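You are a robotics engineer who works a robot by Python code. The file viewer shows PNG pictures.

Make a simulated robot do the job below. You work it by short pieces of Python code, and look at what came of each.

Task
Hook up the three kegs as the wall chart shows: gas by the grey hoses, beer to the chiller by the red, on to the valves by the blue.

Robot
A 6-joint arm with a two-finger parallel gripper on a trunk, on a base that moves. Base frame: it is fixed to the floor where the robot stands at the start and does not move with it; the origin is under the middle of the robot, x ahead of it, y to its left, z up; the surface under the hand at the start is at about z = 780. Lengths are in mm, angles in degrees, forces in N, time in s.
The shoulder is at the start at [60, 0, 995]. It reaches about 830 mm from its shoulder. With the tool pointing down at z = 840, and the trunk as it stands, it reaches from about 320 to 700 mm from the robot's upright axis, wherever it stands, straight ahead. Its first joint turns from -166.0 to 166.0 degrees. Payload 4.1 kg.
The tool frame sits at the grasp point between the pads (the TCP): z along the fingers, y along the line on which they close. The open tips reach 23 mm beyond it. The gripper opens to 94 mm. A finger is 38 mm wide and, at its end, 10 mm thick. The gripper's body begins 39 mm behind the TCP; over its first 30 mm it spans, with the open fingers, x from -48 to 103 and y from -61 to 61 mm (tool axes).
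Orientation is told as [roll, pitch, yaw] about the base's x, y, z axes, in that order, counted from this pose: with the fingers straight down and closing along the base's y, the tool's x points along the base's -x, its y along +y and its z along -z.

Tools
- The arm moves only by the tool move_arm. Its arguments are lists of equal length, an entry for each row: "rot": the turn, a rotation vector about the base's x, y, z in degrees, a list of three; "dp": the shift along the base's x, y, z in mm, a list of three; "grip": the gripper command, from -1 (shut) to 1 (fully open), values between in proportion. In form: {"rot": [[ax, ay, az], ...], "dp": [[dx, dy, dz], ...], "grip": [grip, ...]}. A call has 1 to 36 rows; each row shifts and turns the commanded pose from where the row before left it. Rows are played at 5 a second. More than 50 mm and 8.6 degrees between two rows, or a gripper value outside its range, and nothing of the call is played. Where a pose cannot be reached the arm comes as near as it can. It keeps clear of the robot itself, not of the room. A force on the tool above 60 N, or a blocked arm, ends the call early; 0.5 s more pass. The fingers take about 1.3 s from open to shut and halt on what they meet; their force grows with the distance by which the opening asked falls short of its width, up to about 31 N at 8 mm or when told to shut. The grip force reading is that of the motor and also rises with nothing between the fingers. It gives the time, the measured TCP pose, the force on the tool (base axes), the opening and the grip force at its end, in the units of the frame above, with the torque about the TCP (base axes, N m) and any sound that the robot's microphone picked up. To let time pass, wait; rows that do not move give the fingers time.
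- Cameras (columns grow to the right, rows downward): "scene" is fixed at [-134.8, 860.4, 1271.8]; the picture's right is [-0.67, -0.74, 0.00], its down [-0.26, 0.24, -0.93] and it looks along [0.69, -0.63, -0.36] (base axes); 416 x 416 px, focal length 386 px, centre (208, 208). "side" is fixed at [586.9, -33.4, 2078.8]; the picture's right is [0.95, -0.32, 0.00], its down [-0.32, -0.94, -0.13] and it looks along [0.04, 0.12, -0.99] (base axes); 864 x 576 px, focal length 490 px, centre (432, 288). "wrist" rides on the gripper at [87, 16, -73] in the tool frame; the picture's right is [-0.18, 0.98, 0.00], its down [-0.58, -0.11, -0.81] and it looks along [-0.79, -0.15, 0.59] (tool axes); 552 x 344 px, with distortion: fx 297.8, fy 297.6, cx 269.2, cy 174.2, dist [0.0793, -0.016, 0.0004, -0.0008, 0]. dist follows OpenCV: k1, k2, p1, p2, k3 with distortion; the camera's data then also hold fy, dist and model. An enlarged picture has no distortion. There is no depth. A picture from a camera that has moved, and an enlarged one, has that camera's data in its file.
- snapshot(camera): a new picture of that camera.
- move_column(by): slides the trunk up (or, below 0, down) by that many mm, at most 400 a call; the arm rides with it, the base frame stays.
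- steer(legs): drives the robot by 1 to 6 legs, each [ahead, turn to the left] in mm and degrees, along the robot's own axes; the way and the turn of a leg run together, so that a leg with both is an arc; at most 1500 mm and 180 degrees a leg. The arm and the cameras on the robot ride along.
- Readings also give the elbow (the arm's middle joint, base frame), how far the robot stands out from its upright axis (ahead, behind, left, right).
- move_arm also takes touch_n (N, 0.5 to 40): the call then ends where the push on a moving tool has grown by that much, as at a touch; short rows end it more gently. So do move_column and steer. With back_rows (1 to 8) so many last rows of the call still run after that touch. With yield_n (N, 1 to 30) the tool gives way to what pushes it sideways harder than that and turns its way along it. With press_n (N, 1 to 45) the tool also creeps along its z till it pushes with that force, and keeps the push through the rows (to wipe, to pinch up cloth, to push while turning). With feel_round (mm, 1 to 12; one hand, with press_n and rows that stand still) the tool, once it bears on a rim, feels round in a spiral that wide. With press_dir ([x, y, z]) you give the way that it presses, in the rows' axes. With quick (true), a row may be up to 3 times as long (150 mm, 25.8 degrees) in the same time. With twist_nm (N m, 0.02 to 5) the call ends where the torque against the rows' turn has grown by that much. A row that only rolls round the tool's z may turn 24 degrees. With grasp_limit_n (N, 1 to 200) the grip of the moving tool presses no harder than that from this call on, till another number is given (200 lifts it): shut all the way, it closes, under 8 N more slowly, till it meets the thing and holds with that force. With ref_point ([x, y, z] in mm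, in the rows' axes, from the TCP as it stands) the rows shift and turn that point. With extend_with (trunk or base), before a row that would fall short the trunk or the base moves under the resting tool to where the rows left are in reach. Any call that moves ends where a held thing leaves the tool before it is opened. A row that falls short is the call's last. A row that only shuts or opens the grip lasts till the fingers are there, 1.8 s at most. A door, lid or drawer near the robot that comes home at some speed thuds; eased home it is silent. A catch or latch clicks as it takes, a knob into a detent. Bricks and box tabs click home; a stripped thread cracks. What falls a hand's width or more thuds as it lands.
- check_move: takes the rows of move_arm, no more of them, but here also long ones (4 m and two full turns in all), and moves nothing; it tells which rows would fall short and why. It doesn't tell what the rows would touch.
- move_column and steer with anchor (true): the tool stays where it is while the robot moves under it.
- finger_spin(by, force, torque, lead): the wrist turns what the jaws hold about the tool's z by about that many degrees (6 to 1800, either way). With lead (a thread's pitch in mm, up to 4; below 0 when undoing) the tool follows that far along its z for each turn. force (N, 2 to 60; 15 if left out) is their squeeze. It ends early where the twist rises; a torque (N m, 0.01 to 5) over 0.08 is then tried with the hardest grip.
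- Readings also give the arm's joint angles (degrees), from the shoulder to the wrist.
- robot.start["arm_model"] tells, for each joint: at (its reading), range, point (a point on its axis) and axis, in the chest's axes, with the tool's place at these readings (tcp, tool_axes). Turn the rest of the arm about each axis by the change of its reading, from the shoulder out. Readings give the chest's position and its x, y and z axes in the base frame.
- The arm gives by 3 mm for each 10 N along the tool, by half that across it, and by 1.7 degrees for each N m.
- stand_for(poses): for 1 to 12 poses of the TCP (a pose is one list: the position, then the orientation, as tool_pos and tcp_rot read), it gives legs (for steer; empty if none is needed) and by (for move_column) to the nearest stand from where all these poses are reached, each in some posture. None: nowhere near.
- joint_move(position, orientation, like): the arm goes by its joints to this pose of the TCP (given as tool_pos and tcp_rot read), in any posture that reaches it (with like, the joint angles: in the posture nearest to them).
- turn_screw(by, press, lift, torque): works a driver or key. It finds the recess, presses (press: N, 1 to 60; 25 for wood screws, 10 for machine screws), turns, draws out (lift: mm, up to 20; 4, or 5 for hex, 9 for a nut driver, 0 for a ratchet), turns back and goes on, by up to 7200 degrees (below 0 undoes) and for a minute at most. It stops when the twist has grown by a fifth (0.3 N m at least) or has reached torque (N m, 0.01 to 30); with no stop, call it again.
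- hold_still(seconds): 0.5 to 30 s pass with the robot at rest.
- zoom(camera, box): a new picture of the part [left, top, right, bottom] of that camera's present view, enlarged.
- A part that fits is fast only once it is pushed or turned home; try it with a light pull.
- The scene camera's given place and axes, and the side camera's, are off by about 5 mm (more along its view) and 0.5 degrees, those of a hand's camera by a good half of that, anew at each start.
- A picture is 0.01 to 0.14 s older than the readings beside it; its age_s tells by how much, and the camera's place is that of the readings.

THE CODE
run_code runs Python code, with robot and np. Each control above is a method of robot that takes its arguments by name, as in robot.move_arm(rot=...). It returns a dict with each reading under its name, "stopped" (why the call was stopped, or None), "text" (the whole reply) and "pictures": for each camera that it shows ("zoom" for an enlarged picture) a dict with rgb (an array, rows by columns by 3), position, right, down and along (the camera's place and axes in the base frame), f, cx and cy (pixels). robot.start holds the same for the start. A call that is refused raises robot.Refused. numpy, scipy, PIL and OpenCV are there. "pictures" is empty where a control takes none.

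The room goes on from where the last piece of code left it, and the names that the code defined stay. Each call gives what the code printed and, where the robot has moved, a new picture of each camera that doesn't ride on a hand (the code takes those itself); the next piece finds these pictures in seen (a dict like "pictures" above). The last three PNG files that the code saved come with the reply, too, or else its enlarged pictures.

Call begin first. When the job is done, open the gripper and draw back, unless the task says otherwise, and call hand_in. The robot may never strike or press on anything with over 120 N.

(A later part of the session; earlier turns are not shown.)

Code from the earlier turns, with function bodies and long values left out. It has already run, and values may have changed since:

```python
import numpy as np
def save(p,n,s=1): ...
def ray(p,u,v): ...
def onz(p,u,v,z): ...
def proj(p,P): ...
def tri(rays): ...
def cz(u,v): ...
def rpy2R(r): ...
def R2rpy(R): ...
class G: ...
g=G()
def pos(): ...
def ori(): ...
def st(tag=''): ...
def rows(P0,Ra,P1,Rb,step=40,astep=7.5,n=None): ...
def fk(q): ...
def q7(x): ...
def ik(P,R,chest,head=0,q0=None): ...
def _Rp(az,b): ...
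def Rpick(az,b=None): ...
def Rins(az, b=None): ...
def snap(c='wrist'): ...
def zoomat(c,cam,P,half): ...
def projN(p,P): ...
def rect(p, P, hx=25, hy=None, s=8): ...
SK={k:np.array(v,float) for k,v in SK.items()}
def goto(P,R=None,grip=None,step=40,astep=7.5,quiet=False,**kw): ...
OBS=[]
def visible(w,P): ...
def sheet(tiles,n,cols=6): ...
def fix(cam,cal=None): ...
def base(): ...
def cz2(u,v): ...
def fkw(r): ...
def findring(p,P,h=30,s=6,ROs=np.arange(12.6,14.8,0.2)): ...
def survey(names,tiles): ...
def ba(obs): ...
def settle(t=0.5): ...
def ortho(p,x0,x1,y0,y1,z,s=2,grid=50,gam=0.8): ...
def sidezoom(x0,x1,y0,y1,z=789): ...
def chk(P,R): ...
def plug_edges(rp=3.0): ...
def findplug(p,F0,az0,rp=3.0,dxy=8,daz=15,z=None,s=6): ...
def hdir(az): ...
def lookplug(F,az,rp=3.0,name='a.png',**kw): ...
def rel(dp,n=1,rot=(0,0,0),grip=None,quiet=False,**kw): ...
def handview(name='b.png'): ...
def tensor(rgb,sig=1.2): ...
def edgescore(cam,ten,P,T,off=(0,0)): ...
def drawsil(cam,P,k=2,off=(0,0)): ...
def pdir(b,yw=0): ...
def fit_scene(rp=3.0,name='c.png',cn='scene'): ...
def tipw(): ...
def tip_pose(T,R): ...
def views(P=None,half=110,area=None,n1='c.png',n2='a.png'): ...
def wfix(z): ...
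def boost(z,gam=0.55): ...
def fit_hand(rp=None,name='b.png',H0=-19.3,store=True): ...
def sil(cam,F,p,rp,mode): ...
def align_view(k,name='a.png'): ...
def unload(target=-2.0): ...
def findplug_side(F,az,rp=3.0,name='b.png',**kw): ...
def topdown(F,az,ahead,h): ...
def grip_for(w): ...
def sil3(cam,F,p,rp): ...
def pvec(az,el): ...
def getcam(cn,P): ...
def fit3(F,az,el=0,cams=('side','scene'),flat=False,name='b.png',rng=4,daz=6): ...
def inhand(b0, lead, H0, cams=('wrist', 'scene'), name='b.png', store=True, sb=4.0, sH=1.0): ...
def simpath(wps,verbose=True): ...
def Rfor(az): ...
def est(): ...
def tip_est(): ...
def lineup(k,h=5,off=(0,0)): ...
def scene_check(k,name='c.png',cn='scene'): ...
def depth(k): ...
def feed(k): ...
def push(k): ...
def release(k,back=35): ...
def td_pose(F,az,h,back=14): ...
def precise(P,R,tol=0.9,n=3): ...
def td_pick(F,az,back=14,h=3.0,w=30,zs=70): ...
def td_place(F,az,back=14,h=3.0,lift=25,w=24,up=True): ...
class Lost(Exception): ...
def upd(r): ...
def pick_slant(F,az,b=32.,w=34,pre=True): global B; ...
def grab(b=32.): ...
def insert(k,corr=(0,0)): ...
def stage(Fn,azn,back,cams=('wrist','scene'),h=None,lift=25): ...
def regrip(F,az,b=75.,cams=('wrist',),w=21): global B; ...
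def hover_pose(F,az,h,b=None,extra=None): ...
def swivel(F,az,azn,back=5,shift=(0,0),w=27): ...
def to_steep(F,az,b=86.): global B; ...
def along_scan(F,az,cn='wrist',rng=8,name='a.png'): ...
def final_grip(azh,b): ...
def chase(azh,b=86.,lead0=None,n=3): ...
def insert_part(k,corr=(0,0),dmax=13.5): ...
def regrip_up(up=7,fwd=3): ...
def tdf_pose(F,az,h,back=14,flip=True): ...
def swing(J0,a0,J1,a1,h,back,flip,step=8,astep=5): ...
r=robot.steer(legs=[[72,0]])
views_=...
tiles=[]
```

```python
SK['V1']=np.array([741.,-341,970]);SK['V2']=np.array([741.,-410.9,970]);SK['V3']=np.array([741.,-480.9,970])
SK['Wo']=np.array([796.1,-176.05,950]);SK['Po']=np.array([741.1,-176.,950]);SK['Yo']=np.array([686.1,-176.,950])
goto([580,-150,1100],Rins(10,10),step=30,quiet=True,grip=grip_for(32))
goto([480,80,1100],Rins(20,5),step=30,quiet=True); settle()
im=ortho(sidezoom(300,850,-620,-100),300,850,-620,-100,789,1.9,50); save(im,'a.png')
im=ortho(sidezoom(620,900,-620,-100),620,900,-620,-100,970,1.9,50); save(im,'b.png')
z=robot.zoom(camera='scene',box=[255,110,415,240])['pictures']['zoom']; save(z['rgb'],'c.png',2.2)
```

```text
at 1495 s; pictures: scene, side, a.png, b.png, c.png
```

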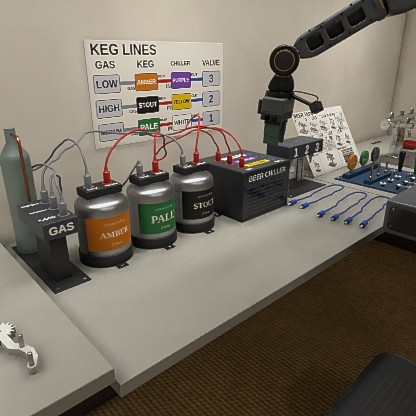

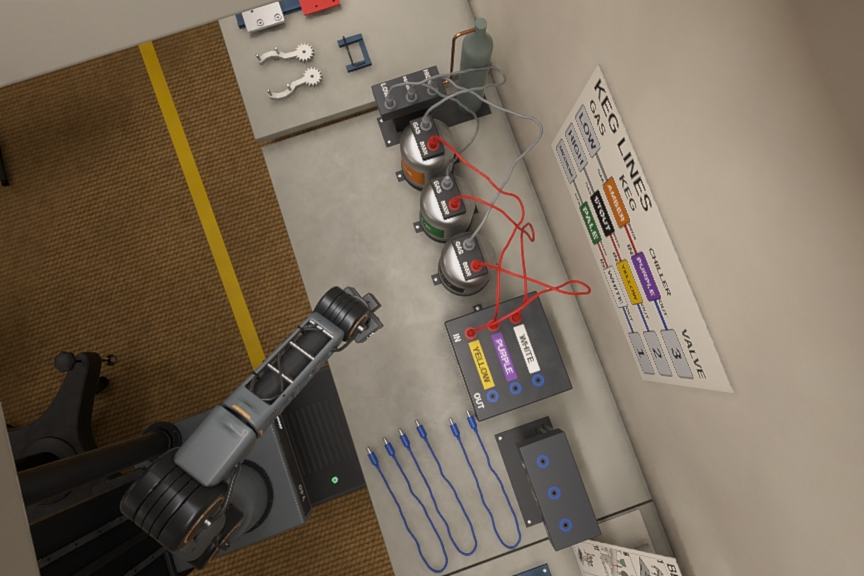

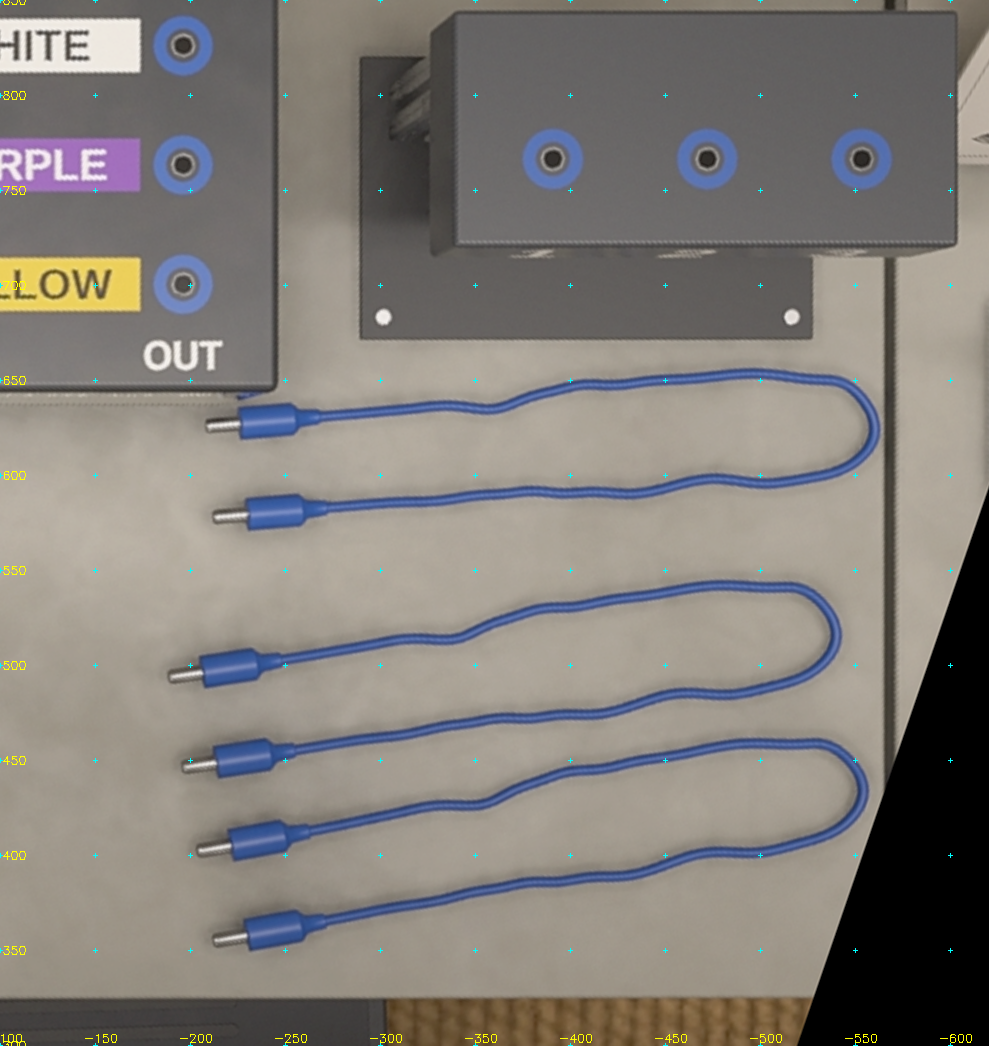

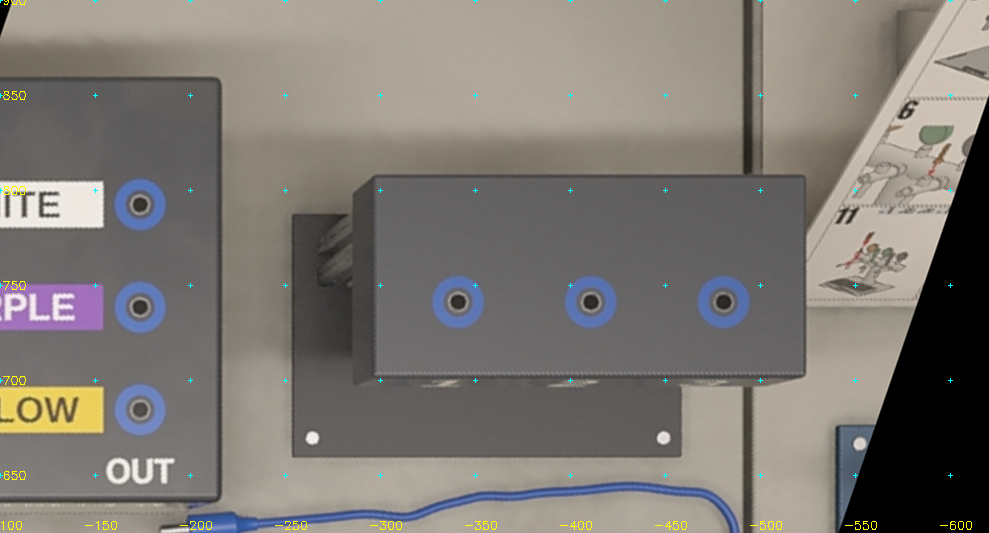

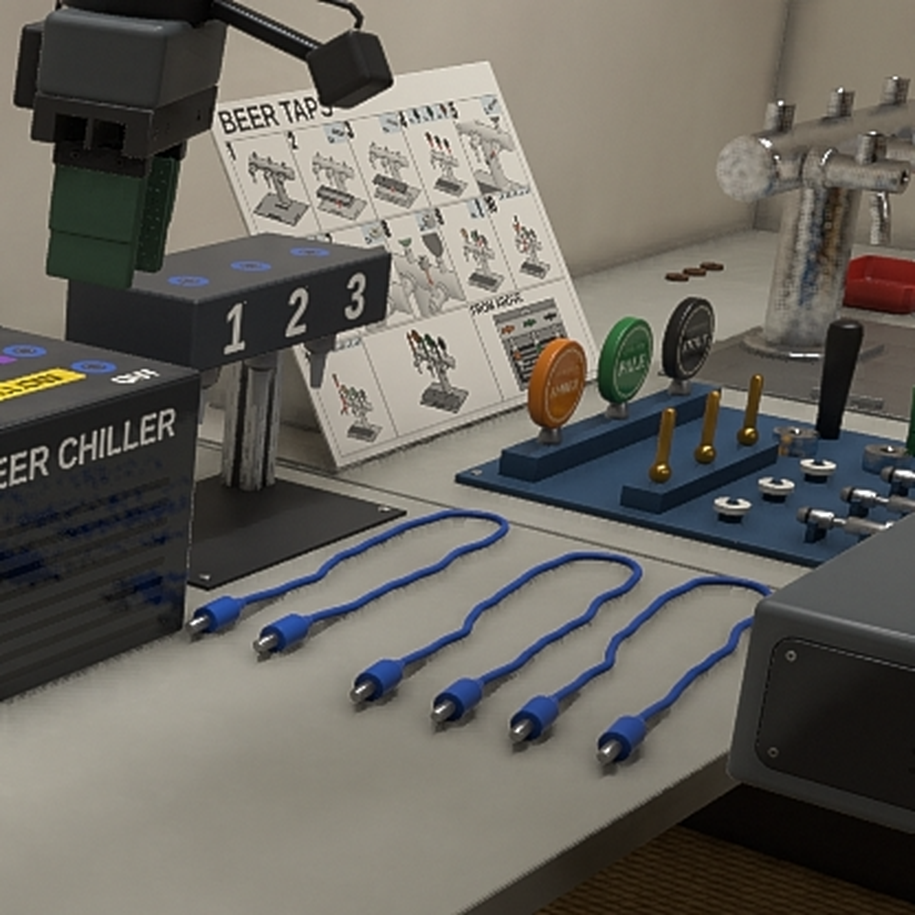

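```python
F,az,_=fit3([628,-226,789],96,cams=('side',),flat=True,rng=4,daz=5)
B=32.; ag=90.
def hov(F,az,ag,h):
    P,R=hover_pose(F,ag,h,32); P=P-15*(hdir(az)-hdir(ag)); return P,R
wps=[([520,-150,1080],Rpick(150,90)),([560,-250,1030],Rpick(ag,65)),([590,-270,960],Rpick(ag,32)),hov(F,az,ag,90),hov(F,az,ag,0)]
print(simpath(wps))
for w in wps[:3]: goto(*w,step=25,astep=6,quiet=True,grip=grip_for(33))
r=goto(*wps[3],step=8,quiet=True,touch_n=2.5); settle(); st()
z=robot.zoom(camera='scene',box=[255,100,385,230])['pictures']['zoom']; save(z['rgb'],'c.png',2)
save(getcam('side',[660,-340,950])['rgb'],'a.png',1.2)
```

```text
fit3 [ 628.132 -226.015  789.   ] az 93.1 el 0.0 score 0.8
  wp [ 520. -150. 1080.] q [ -4.039  19.584   0.    106.064  -0.008  54.339  35.843] maxstep 5 err 0.0 min|j6| 53
  wp [ 560. -250. 1030.] q [17.3   34.617  0.    95.185 27.915 60.418 58.331] maxstep 4 err 0.0 min|j6| 55
  wp [ 590. -270.  960.] q [26.068 59.66   0.    75.761 51.26  82.352 40.2  ] maxstep 7 err 0.0 min|j6| 65
  wp [ 628.938 -257.767  898.301] q [23.39  73.65   0.    59.275 52.706 82.375 43.376] maxstep 9 err 0.0 min|j6| 82
  wp [ 628.938 -257.767  808.301] q [23.391 89.459  0.    44.231 52.789 81.913 42.762] maxstep 9 err 0.0 min|j6| 82
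True
 t 1506.2 pos [630.9, -257.6, 899.3] rot [-0.5, 58.1, -90.7] F [-0.2, 0.5, -0.8] w 32.4 gf 0.1 J [23.3, 73.7, 0.0, 59.1, 52.9, 82.5, 43.8]   []
at 1506 s; pictures: scene, side, b.png, c.png, a.png
```

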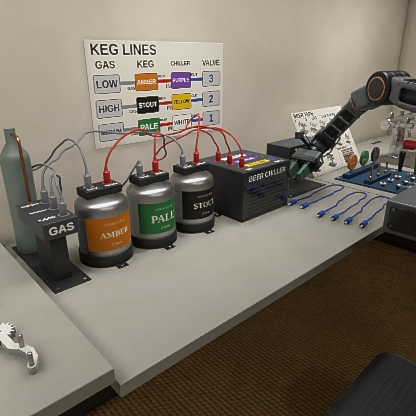

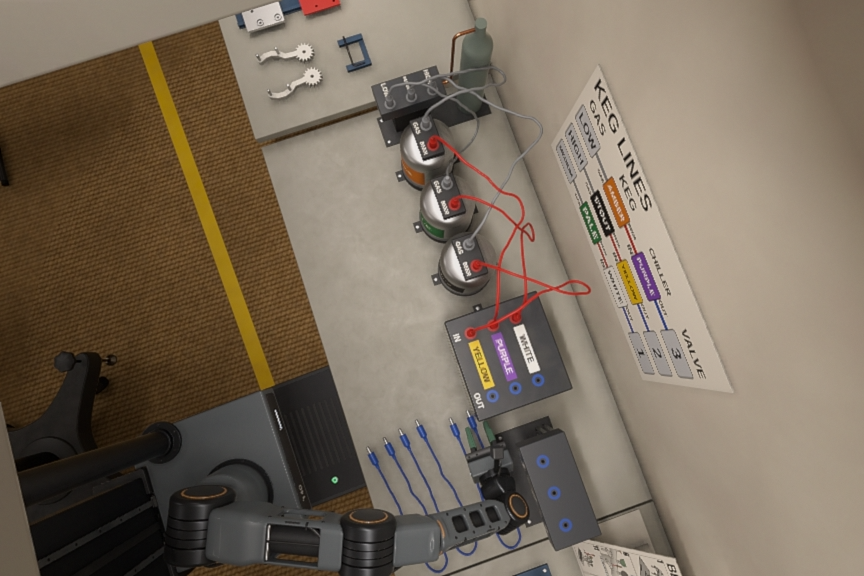

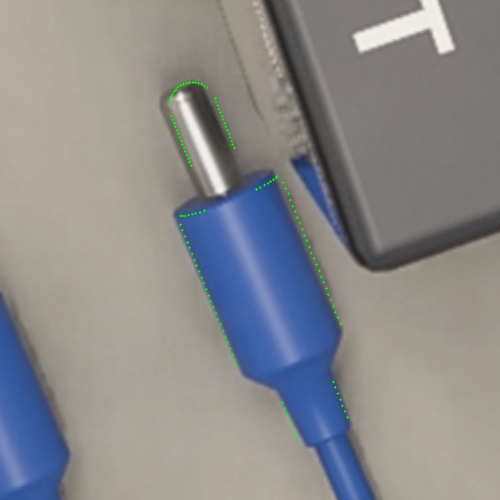

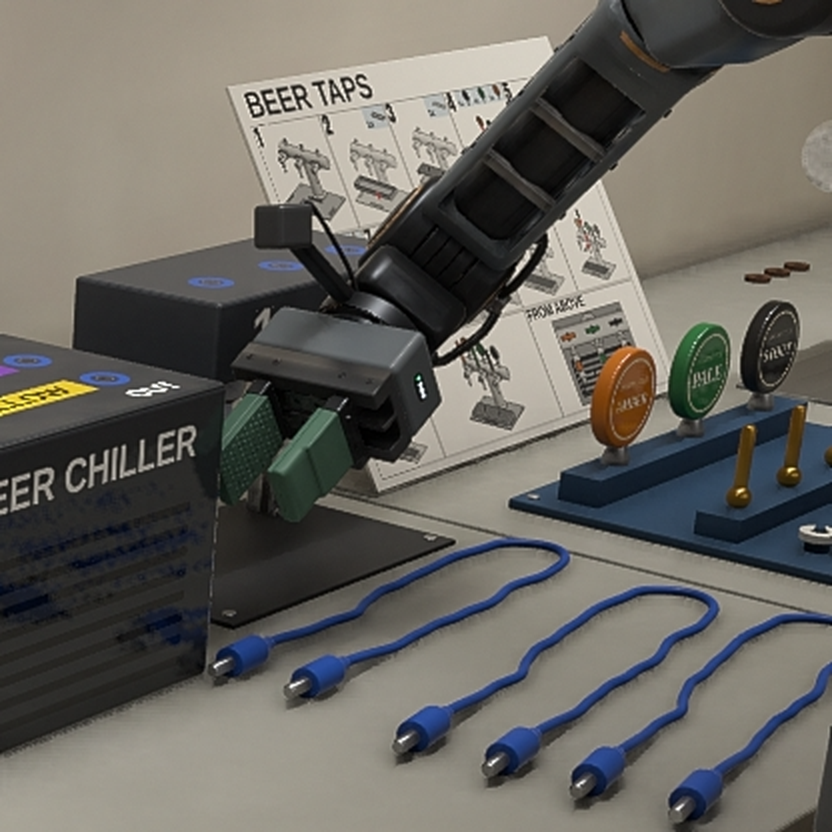

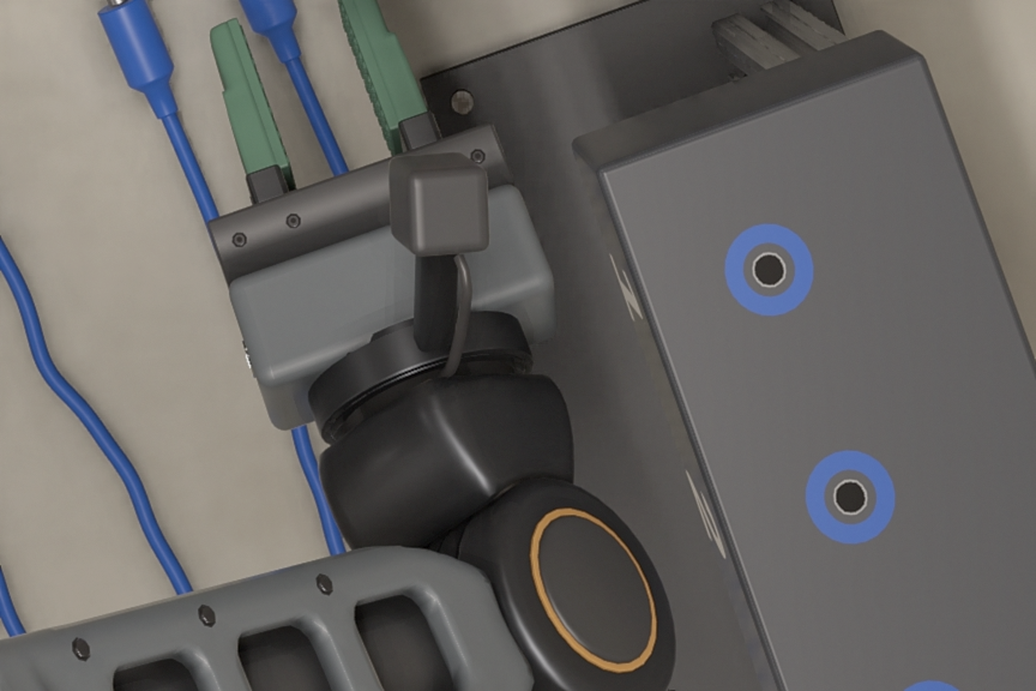

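```python
r=goto(*hov(F,az,ag,45),step=6,quiet=True,touch_n=2.5); assert not r['stopped']; settle(0.6)
F,az,_=fit3(F,az,0,cams=('wrist',),flat=True,rng=3,daz=4,name=None)
r=goto(*hov(F,az,ag,16),step=6,quiet=True,touch_n=2.5); assert not r['stopped']; settle(0.6)
F,az,_=fit3(F,az,0,cams=('wrist',),flat=True,rng=2,daz=3,name='a.png')
ag=az-2.5
P,R=hov(F,az,ag,14); precise(P-0.8*hdir(ag),R,0.8,3)
r=rel([0,0,-16],n=16,touch_n=2.0,quiet=True); settle(); st('down')
save(snap(),'b.png',1.5)
```

```text
fit3 [ 626.476 -226.914  789.   ] az 94.8 el 0.0 score 0.76
fit3 [ 626.136 -225.945  789.   ] az 94.8 el 0.0 score 0.76
rel t 1518.3 pos [628.8, -257.3, 808.6] rot [0.0, 58.0, -87.7] F [0.2, -1.0, 0.3] w 32.4 gf 0.0 J [23.1, 90.7, 0.0, 41.5, 51.3, 84.1, 43.0] STOP stopped in row 16: the force on the tool changed by as much as was asked; the commanded pose now lies on the row's line, as far along as the tool got []
down t 1518.9 pos [628.7, -257.3, 808.6] rot [0.0, 58.0, -87.7] F [0.4, 0.2, 0.9] w 32.4 gf 0.0 J [23.1, 90.7, 0.0, 41.5, 51.3, 84.0, 43.0]   []
at 1519 s; pictures: scene, side, a.png, b.png
```

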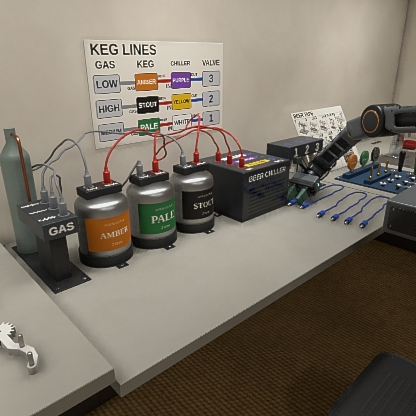

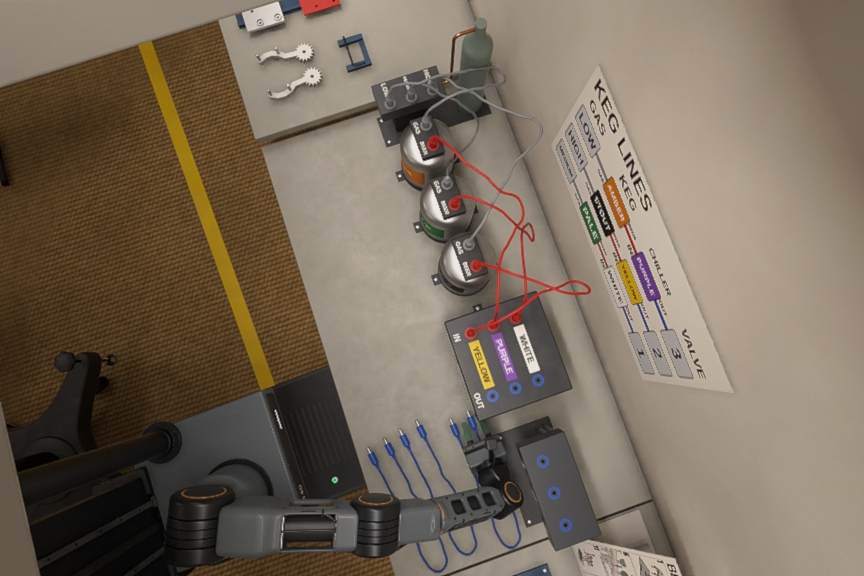

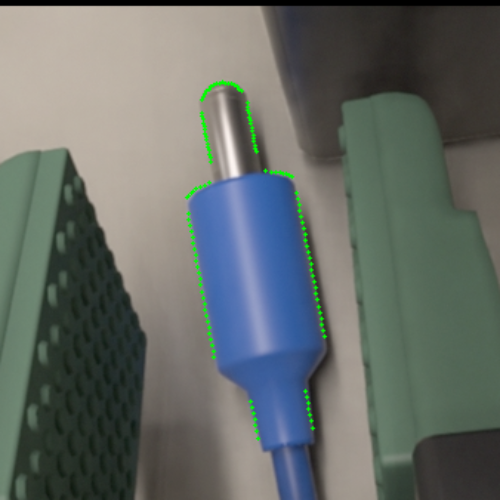

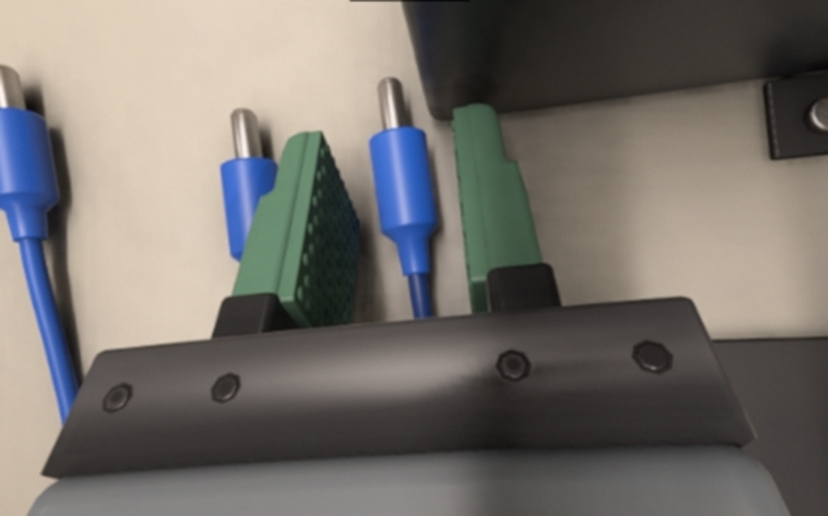

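```python
grab(); st()
x=inhand(32,32.5,-19.3)
rel([-35,0,70],n=8,quiet=True); settle()
rel([-10,40,70],n=8,quiet=True); settle(); st()
z=robot.zoom(camera='scene',box=[255,100,385,230])['pictures']['zoom']; save(z['rgb'],'c.png',2)
```

```text
closed t 1520.8 pos [628.2, -257.5, 808.5] rot [0.0, 58.0, -87.7] F [-0.7, 0.2, 0.6] w 16.5 gf 31.0 J [23.1, 90.4, 0.0, 42.1, 51.3, 83.9, 42.7]   []
 t 1523.3 pos [629.0, -257.5, 839.0] rot [0.0, 58.0, -87.7] F [-0.4, 0.5, 0.3] w 16.5 gf 31.4 J [23.0, 84.6, 0.0, 48.2, 51.4, 83.7, 42.5]   []
inhand [32.29, -0.1, -19.21, 33.45, -0.99, 1.87, 0.23] 0.73 tip_t [11.286 -0.727 52.588]
 t 1528.4 pos [583.5, -217.6, 978.9] rot [0.0, 58.0, -87.7] F [-0.4, -0.2, -0.5] w 16.5 gf 30.8 J [20.8, 54.1, 0.0, 83.0, 53.3, 79.8, 40.0]   []
at 1528 s; pictures: scene, side, b.png, c.png
```

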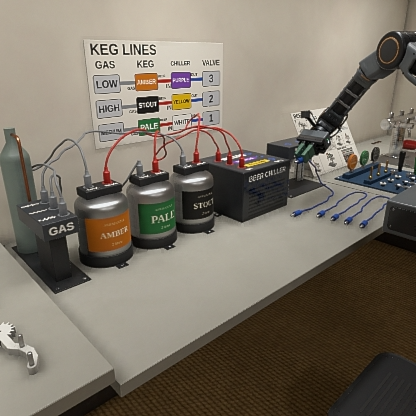

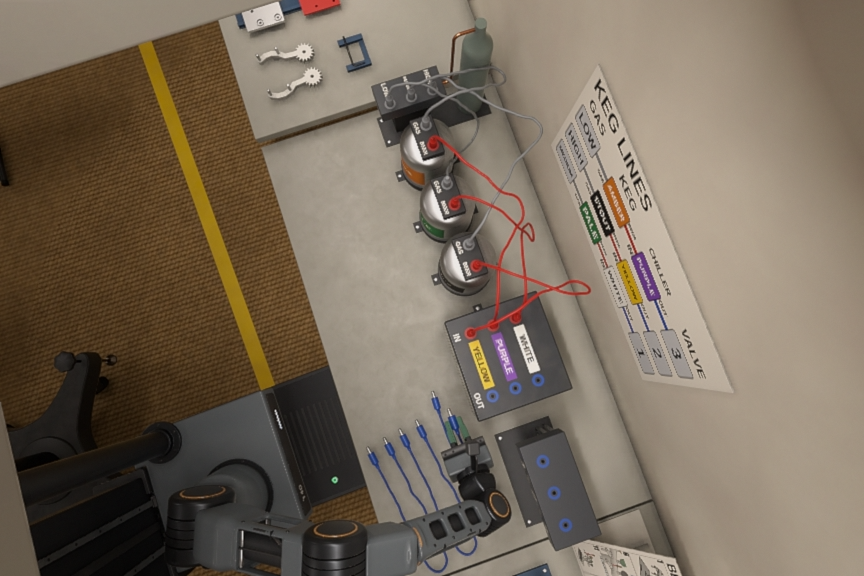

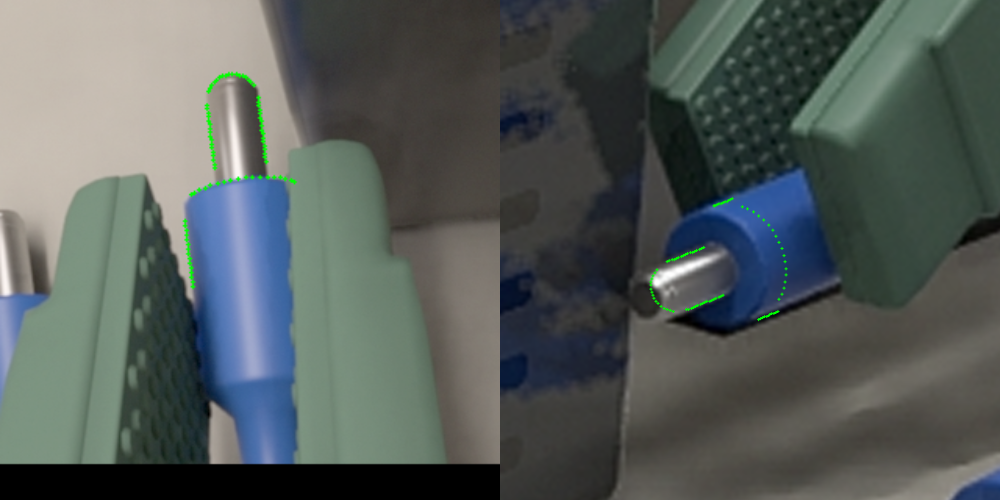

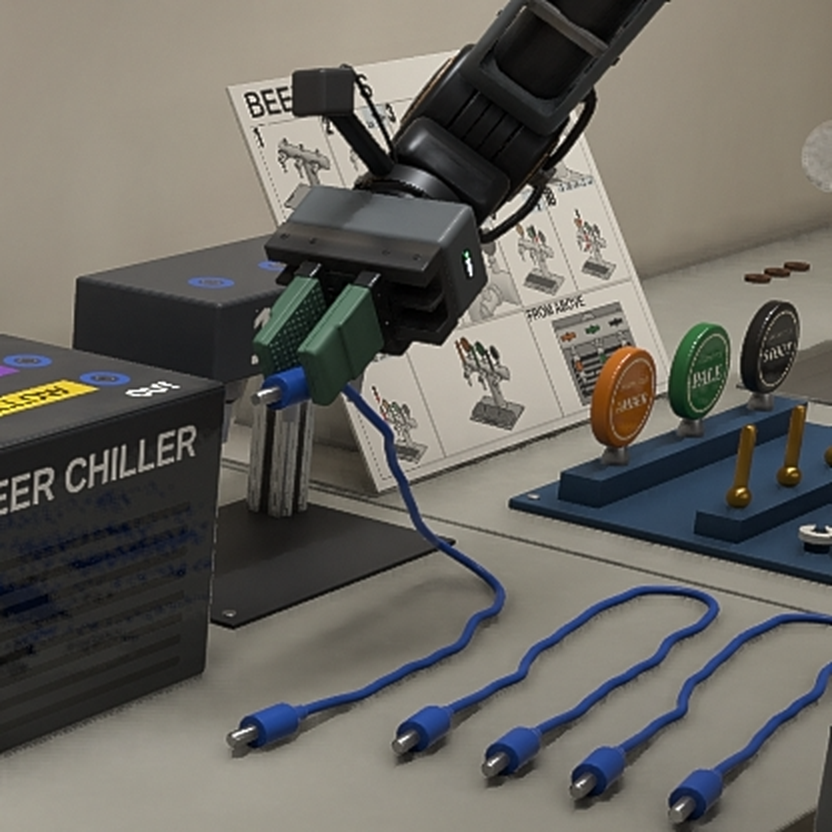

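```python
wps=[([570,-150,1060],Rpick(100,45)),([570,-130,1120],Rpick(115,85))]
print(simpath(wps))
for w in wps: goto(*w,step=12,astep=4,quiet=True)
settle(); st()
z=robot.zoom(camera='scene',box=[225,70,385,230])['pictures']['zoom']; save(z['rgb'],'c.png',2)
save(getcam('scene',pos()+[0,0,-10])['rgb'],'a.png',1.5)
```

```text
wp [ 570. -150. 1060.] q [10.733 38.264  0.    89.85  43.778 75.155 50.334] maxstep 8 err 0.0 min|j6| 75
  wp [ 570. -130. 1120.] q [-4.08  26.103  0.    88.974  5.14  66.635 68.769] maxstep 8 err 0.0 min|j6| 67
True
 t 1533.8 pos [572.6, -133.0, 1119.5] rot [0.1, 5.0, -65.0] F [-0.2, -0.2, 0.0] w 16.2 gf 31.0 J [-3.7, 26.2, 0.0, 88.9, 5.1, 66.6, 68.3]   []
at 1534 s; pictures: scene, side, c.png, a.png
```

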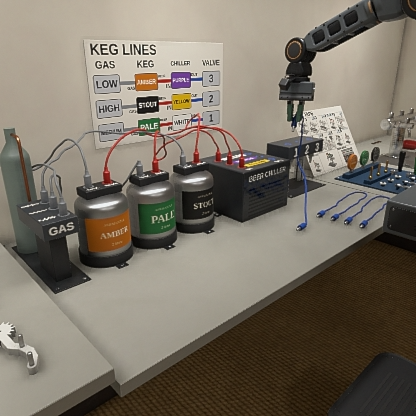

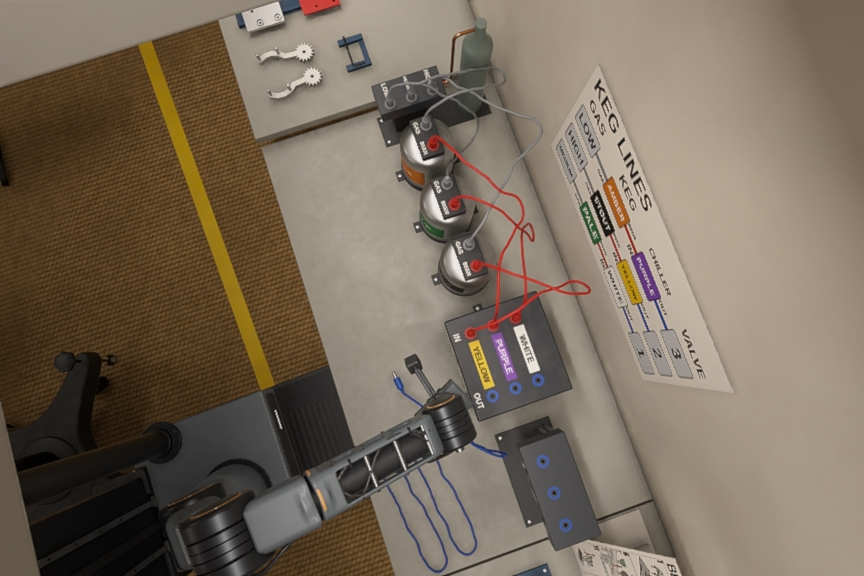

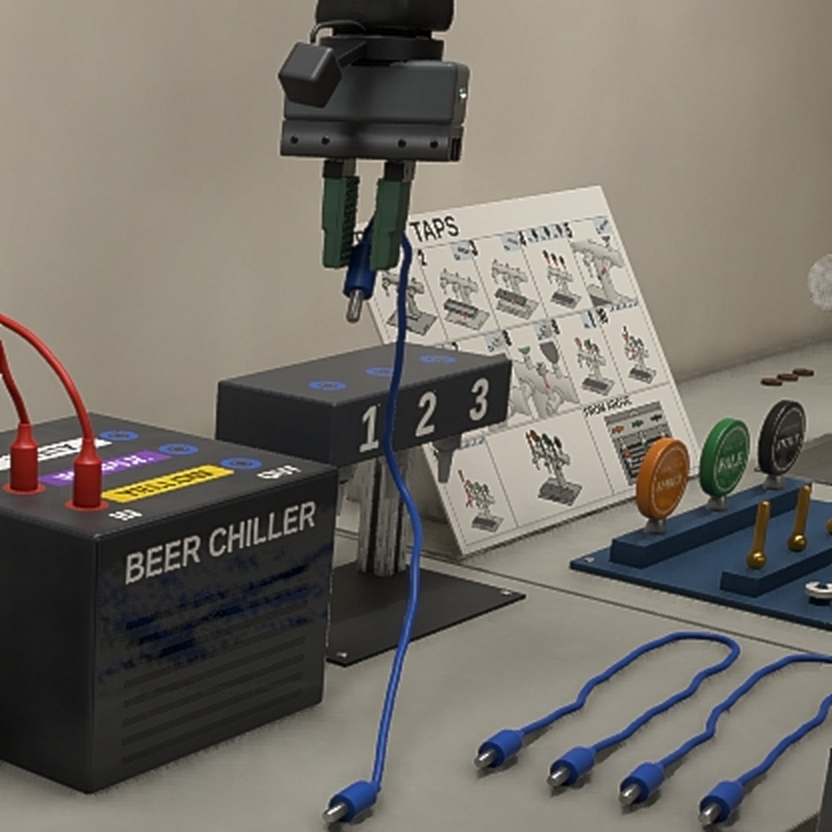

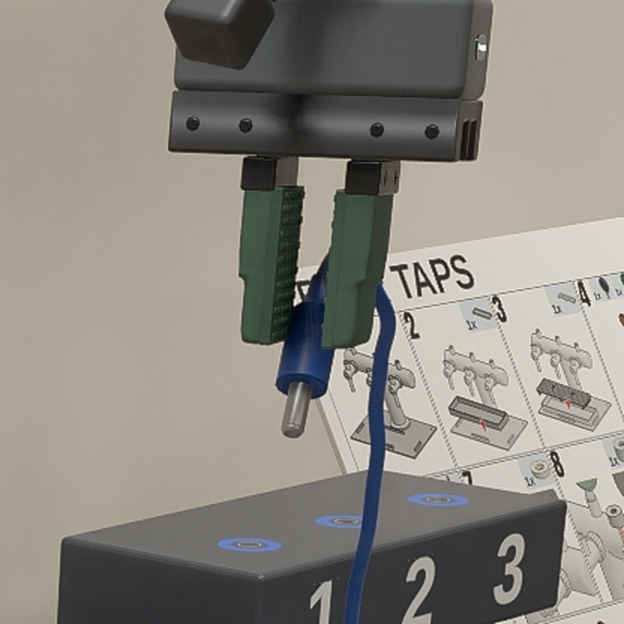

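```python
R=Rfor(-45)
wps=[([650,-150,1130],Rins(-60,22)),tip_pose(SK['Wo']+[-30,0,95],R),tip_pose(SK['Wo']+[0,0,45],R),tip_pose(SK['Wo']+[0,0,-19],R)]
print(simpath(wps))
for w in wps[:2]: goto(*w,step=10,astep=3,quiet=True)
settle(); z=robot.zoom(camera='scene',box=[205,70,365,230])['pictures']['zoom']; save(z['rgb'],'a.png',2)
goto(*wps[2],step=8,astep=3,quiet=True); settle(); st()
z=robot.zoom(camera='scene',box=[205,70,365,230])['pictures']['zoom']; save(z['rgb'],'c.png',2)
x=inhand(34,32.0,-19.3)
p=g.pt; print('margin',g.Ft@p-(19*p[0]+23*p[2]))
```

```text
wp [ 650. -150. 1130.] q [ -9.085  35.096   0.     75.11  -23.16   64.182  80.055] maxstep 10 err 0.0 min|j6| 64
  wp [ 752.163 -162.309 1095.103] q [ -7.684  51.89    0.     55.007 -32.116  55.928  69.06 ] maxstep 11 err 0.0 min|j6| 56
  wp [ 782.163 -162.309 1045.103] q [ -7.234  63.78    0.     41.615 -31.473  56.978  67.67 ] maxstep 8 err 0.0 min|j6| 56
  wp [ 782.163 -162.309  981.103] q [ -7.234  68.904   0.     42.927 -33.979  51.56   71.954] maxstep 3 err 0.0 min|j6| 52
True
 t 1544.4 pos [782.9, -160.6, 1043.3] rot [1.3, -33.3, -45.6] F [0.0, -0.7, -0.3] w 15.9 gf 30.9 J [-7.4, 63.4, 0.0, 42.5, -31.4, 56.5, 67.7]   []
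inhand [31.38, 0.06, -19.38, 34.52, -0.18, 0.75, -0.65] 0.75 tip_t [11.979 -0.046 51.838]
margin 1.4830098618548249
at 1544 s; pictures: scene, side, a.png, c.png, b.png
```

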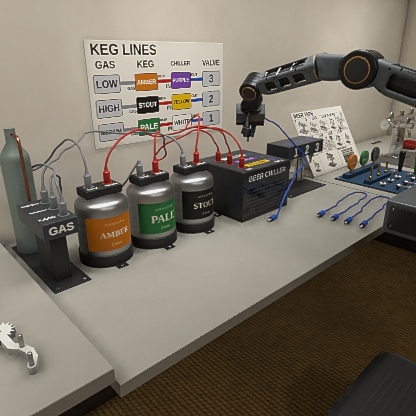

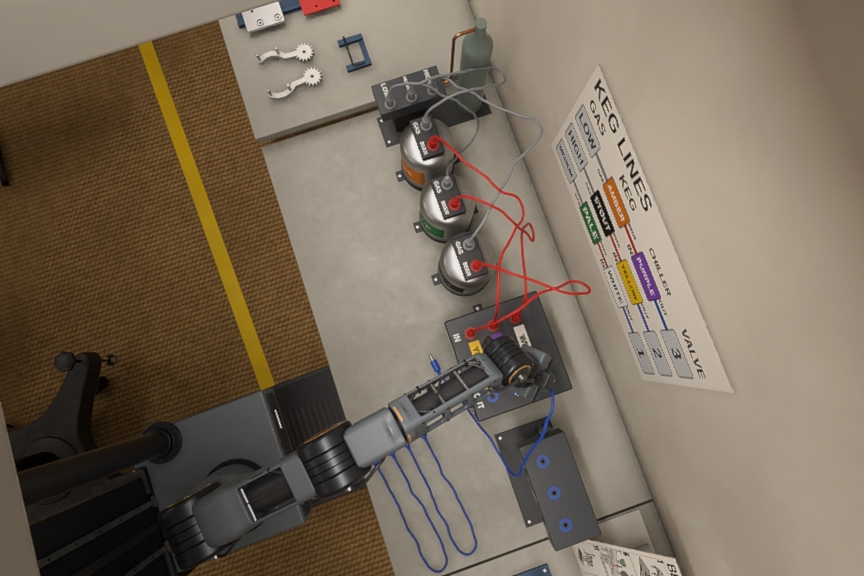

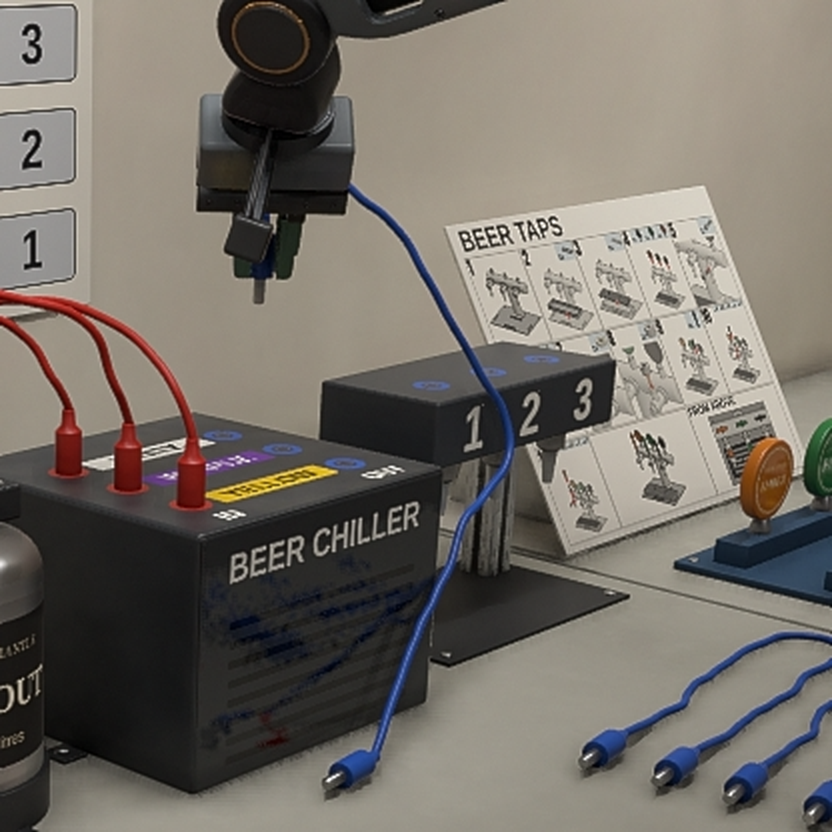

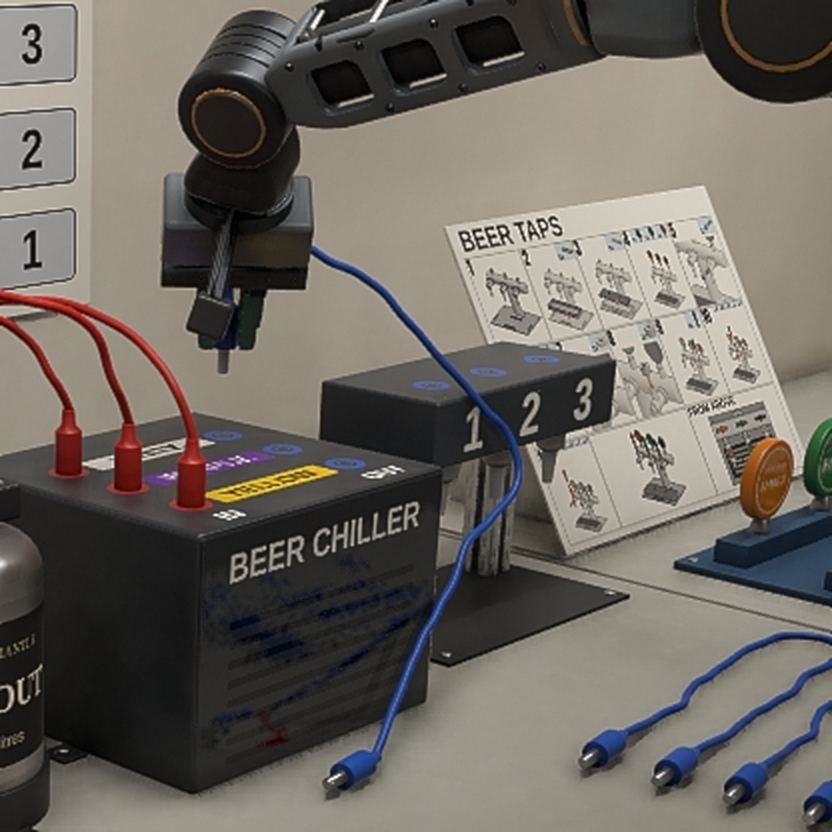

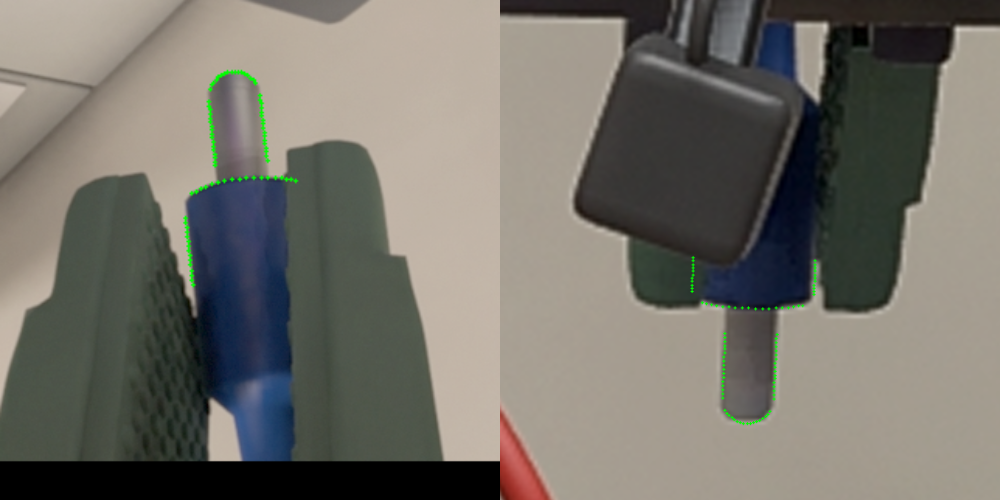

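```python
R=Rfor(-42)
r=goto(*tip_pose(SK['Wo']+[0,0,14],R),step=8,astep=2,touch_n=3,quiet=True); settle()
lineup('Wo'); align_view('Wo'); e=scene_check('Wo'); st()
```

```text
lineup err [  0.375   0.161 -10.45 ]
  lineup err [0.998 0.264 0.37 ]
  lineup err [0.947 0.217 0.321]
  lineup err [-0.424  0.159 -1.307]
ring [ 796.075 -176.454  950.   ] 0.84 13.6 by size [ 793.221 -173.067  952.231] known [ 796.1  -176.05  950.  ] tip [ 796.524 -176.209  956.307]
scene: socket minus tip (right,down) mm [ 0.306 -0.209] ring 0.39 pin 0.85
 t 1549.9 pos [782.1, -163.8, 1006.3] rot [0.3, -34.4, -42.7] F [0.0, -0.4, 0.2] w 15.9 gf 30.9 J [-7.3, 65.2, 0.0, 46.0, -34.3, 50.9, 69.2]   []
at 1550 s; pictures: scene, side, a.png, c.png
```

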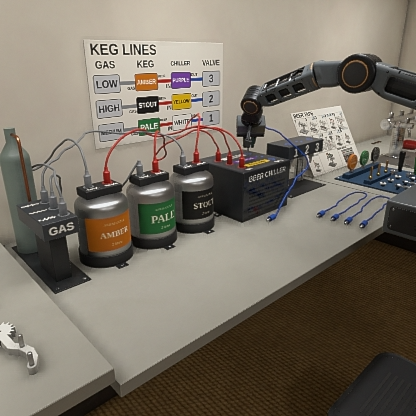

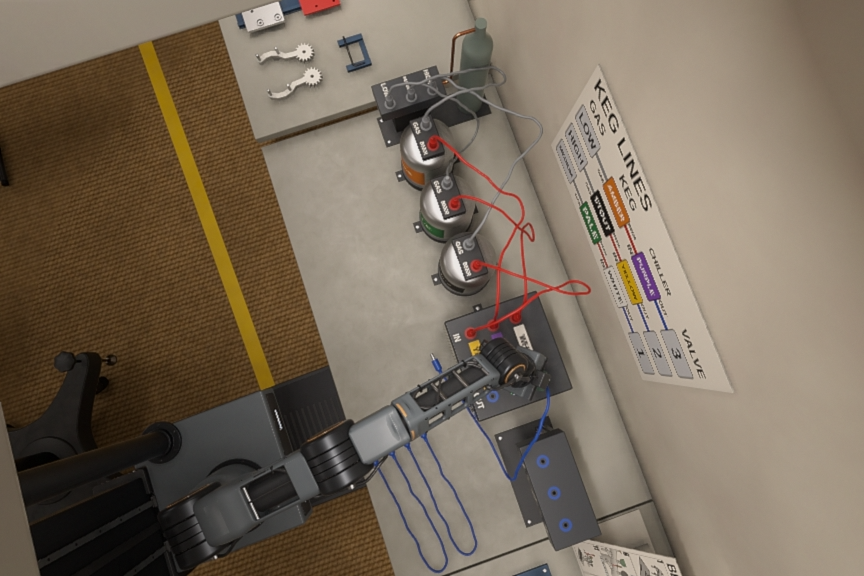

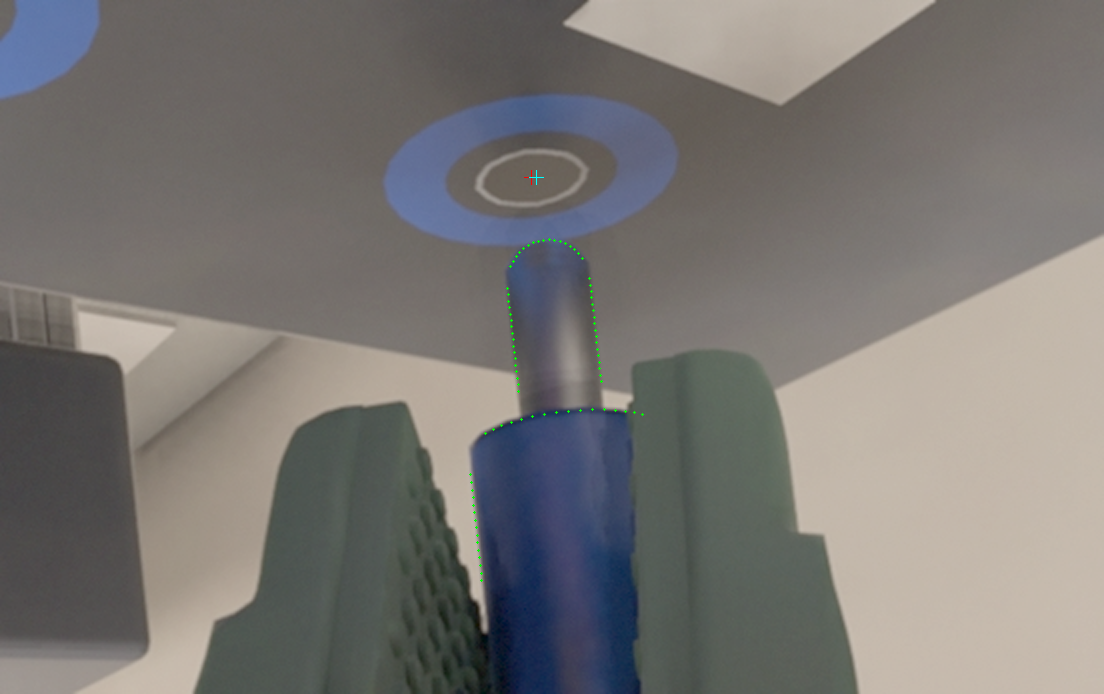

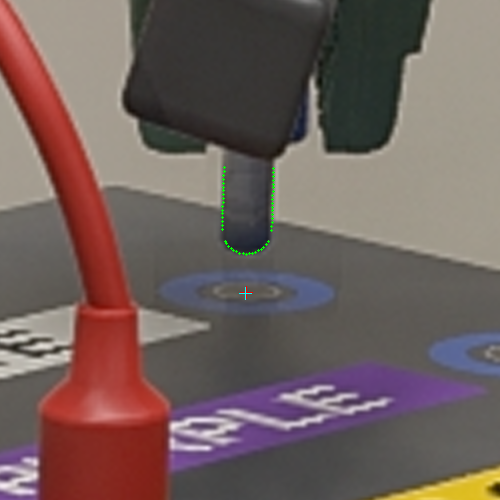

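```python
ok=insert('Wo',(-0.3,-0.2))
save(boost(zoomat('wrist',snap(),SK['Wo']+[0,0,8],70))['rgb'],'b.png',1.2)
```

```text
rel t 1552.6 pos [782.3, -161.7, 998.8] rot [0.4, -34.4, -42.6] F [-0.1, -0.1, 0.9] w 15.9 gf 30.5 J [-7.3, 65.8, 0.0, 46.0, -34.6, 50.4, 69.7] STOP stopped in row 8: the force on the tool changed by as much as was asked; the commanded pose now lies on the row's line, as far along as the tool got []
entry 0.1 [-0.6, -0.3, -0.9]
   d 1.0 [-0.4, 0.5, 3.8];   d 1.0 [-1.6, 0.7, 7.5];
snap False depth 1.0
at 1555 s; pictures: scene, side, b.png
```

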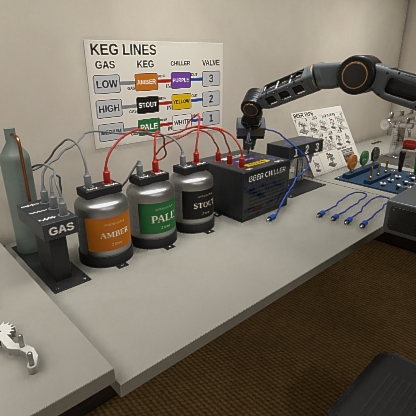

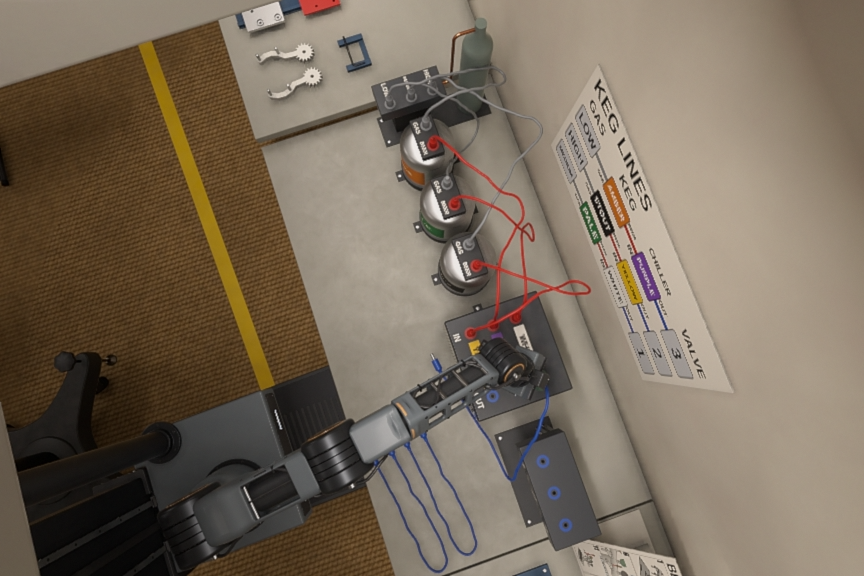

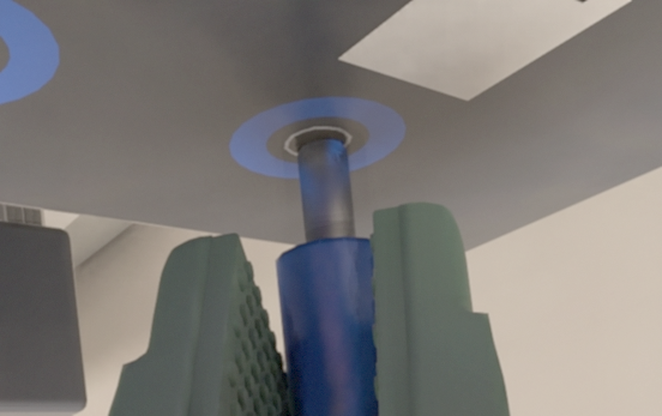

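```python
print(tip_est()-SK['Wo'])
rel([0,0,5.5],n=3,quiet=True); settle()
lineup('Wo',h=1.5); align_view('Wo'); e=scene_check('Wo'); st()
```

```text
[ 0.555  0.591 -1.03 ]
  lineup err [-0.383  1.241  0.806]
  lineup err [-1.147 -0.306  1.433]
  lineup err [ 0.832 -1.036  1.135]
  lineup err [0.65  0.187 0.629]
ring [ 793.54  -173.957  950.   ] 0.68 13.3 by size [ 792.583 -172.83   950.698] known [ 796.1  -176.05  950.  ] tip [ 795.45  -176.237  950.871]
scene: socket minus tip (right,down) mm [-0.196  0.862] ring 0.26 pin 0.83
 t 1560.1 pos [780.9, -162.6, 1001.4] rot [-0.1, -34.3, -42.2] F [0.3, -0.6, -0.6] w 15.9 gf 30.7 J [-7.3, 65.6, 0.0, 45.9, -34.7, 50.8, 69.4]   []
at 1560 s; pictures: scene, side, a.png, c.png
```

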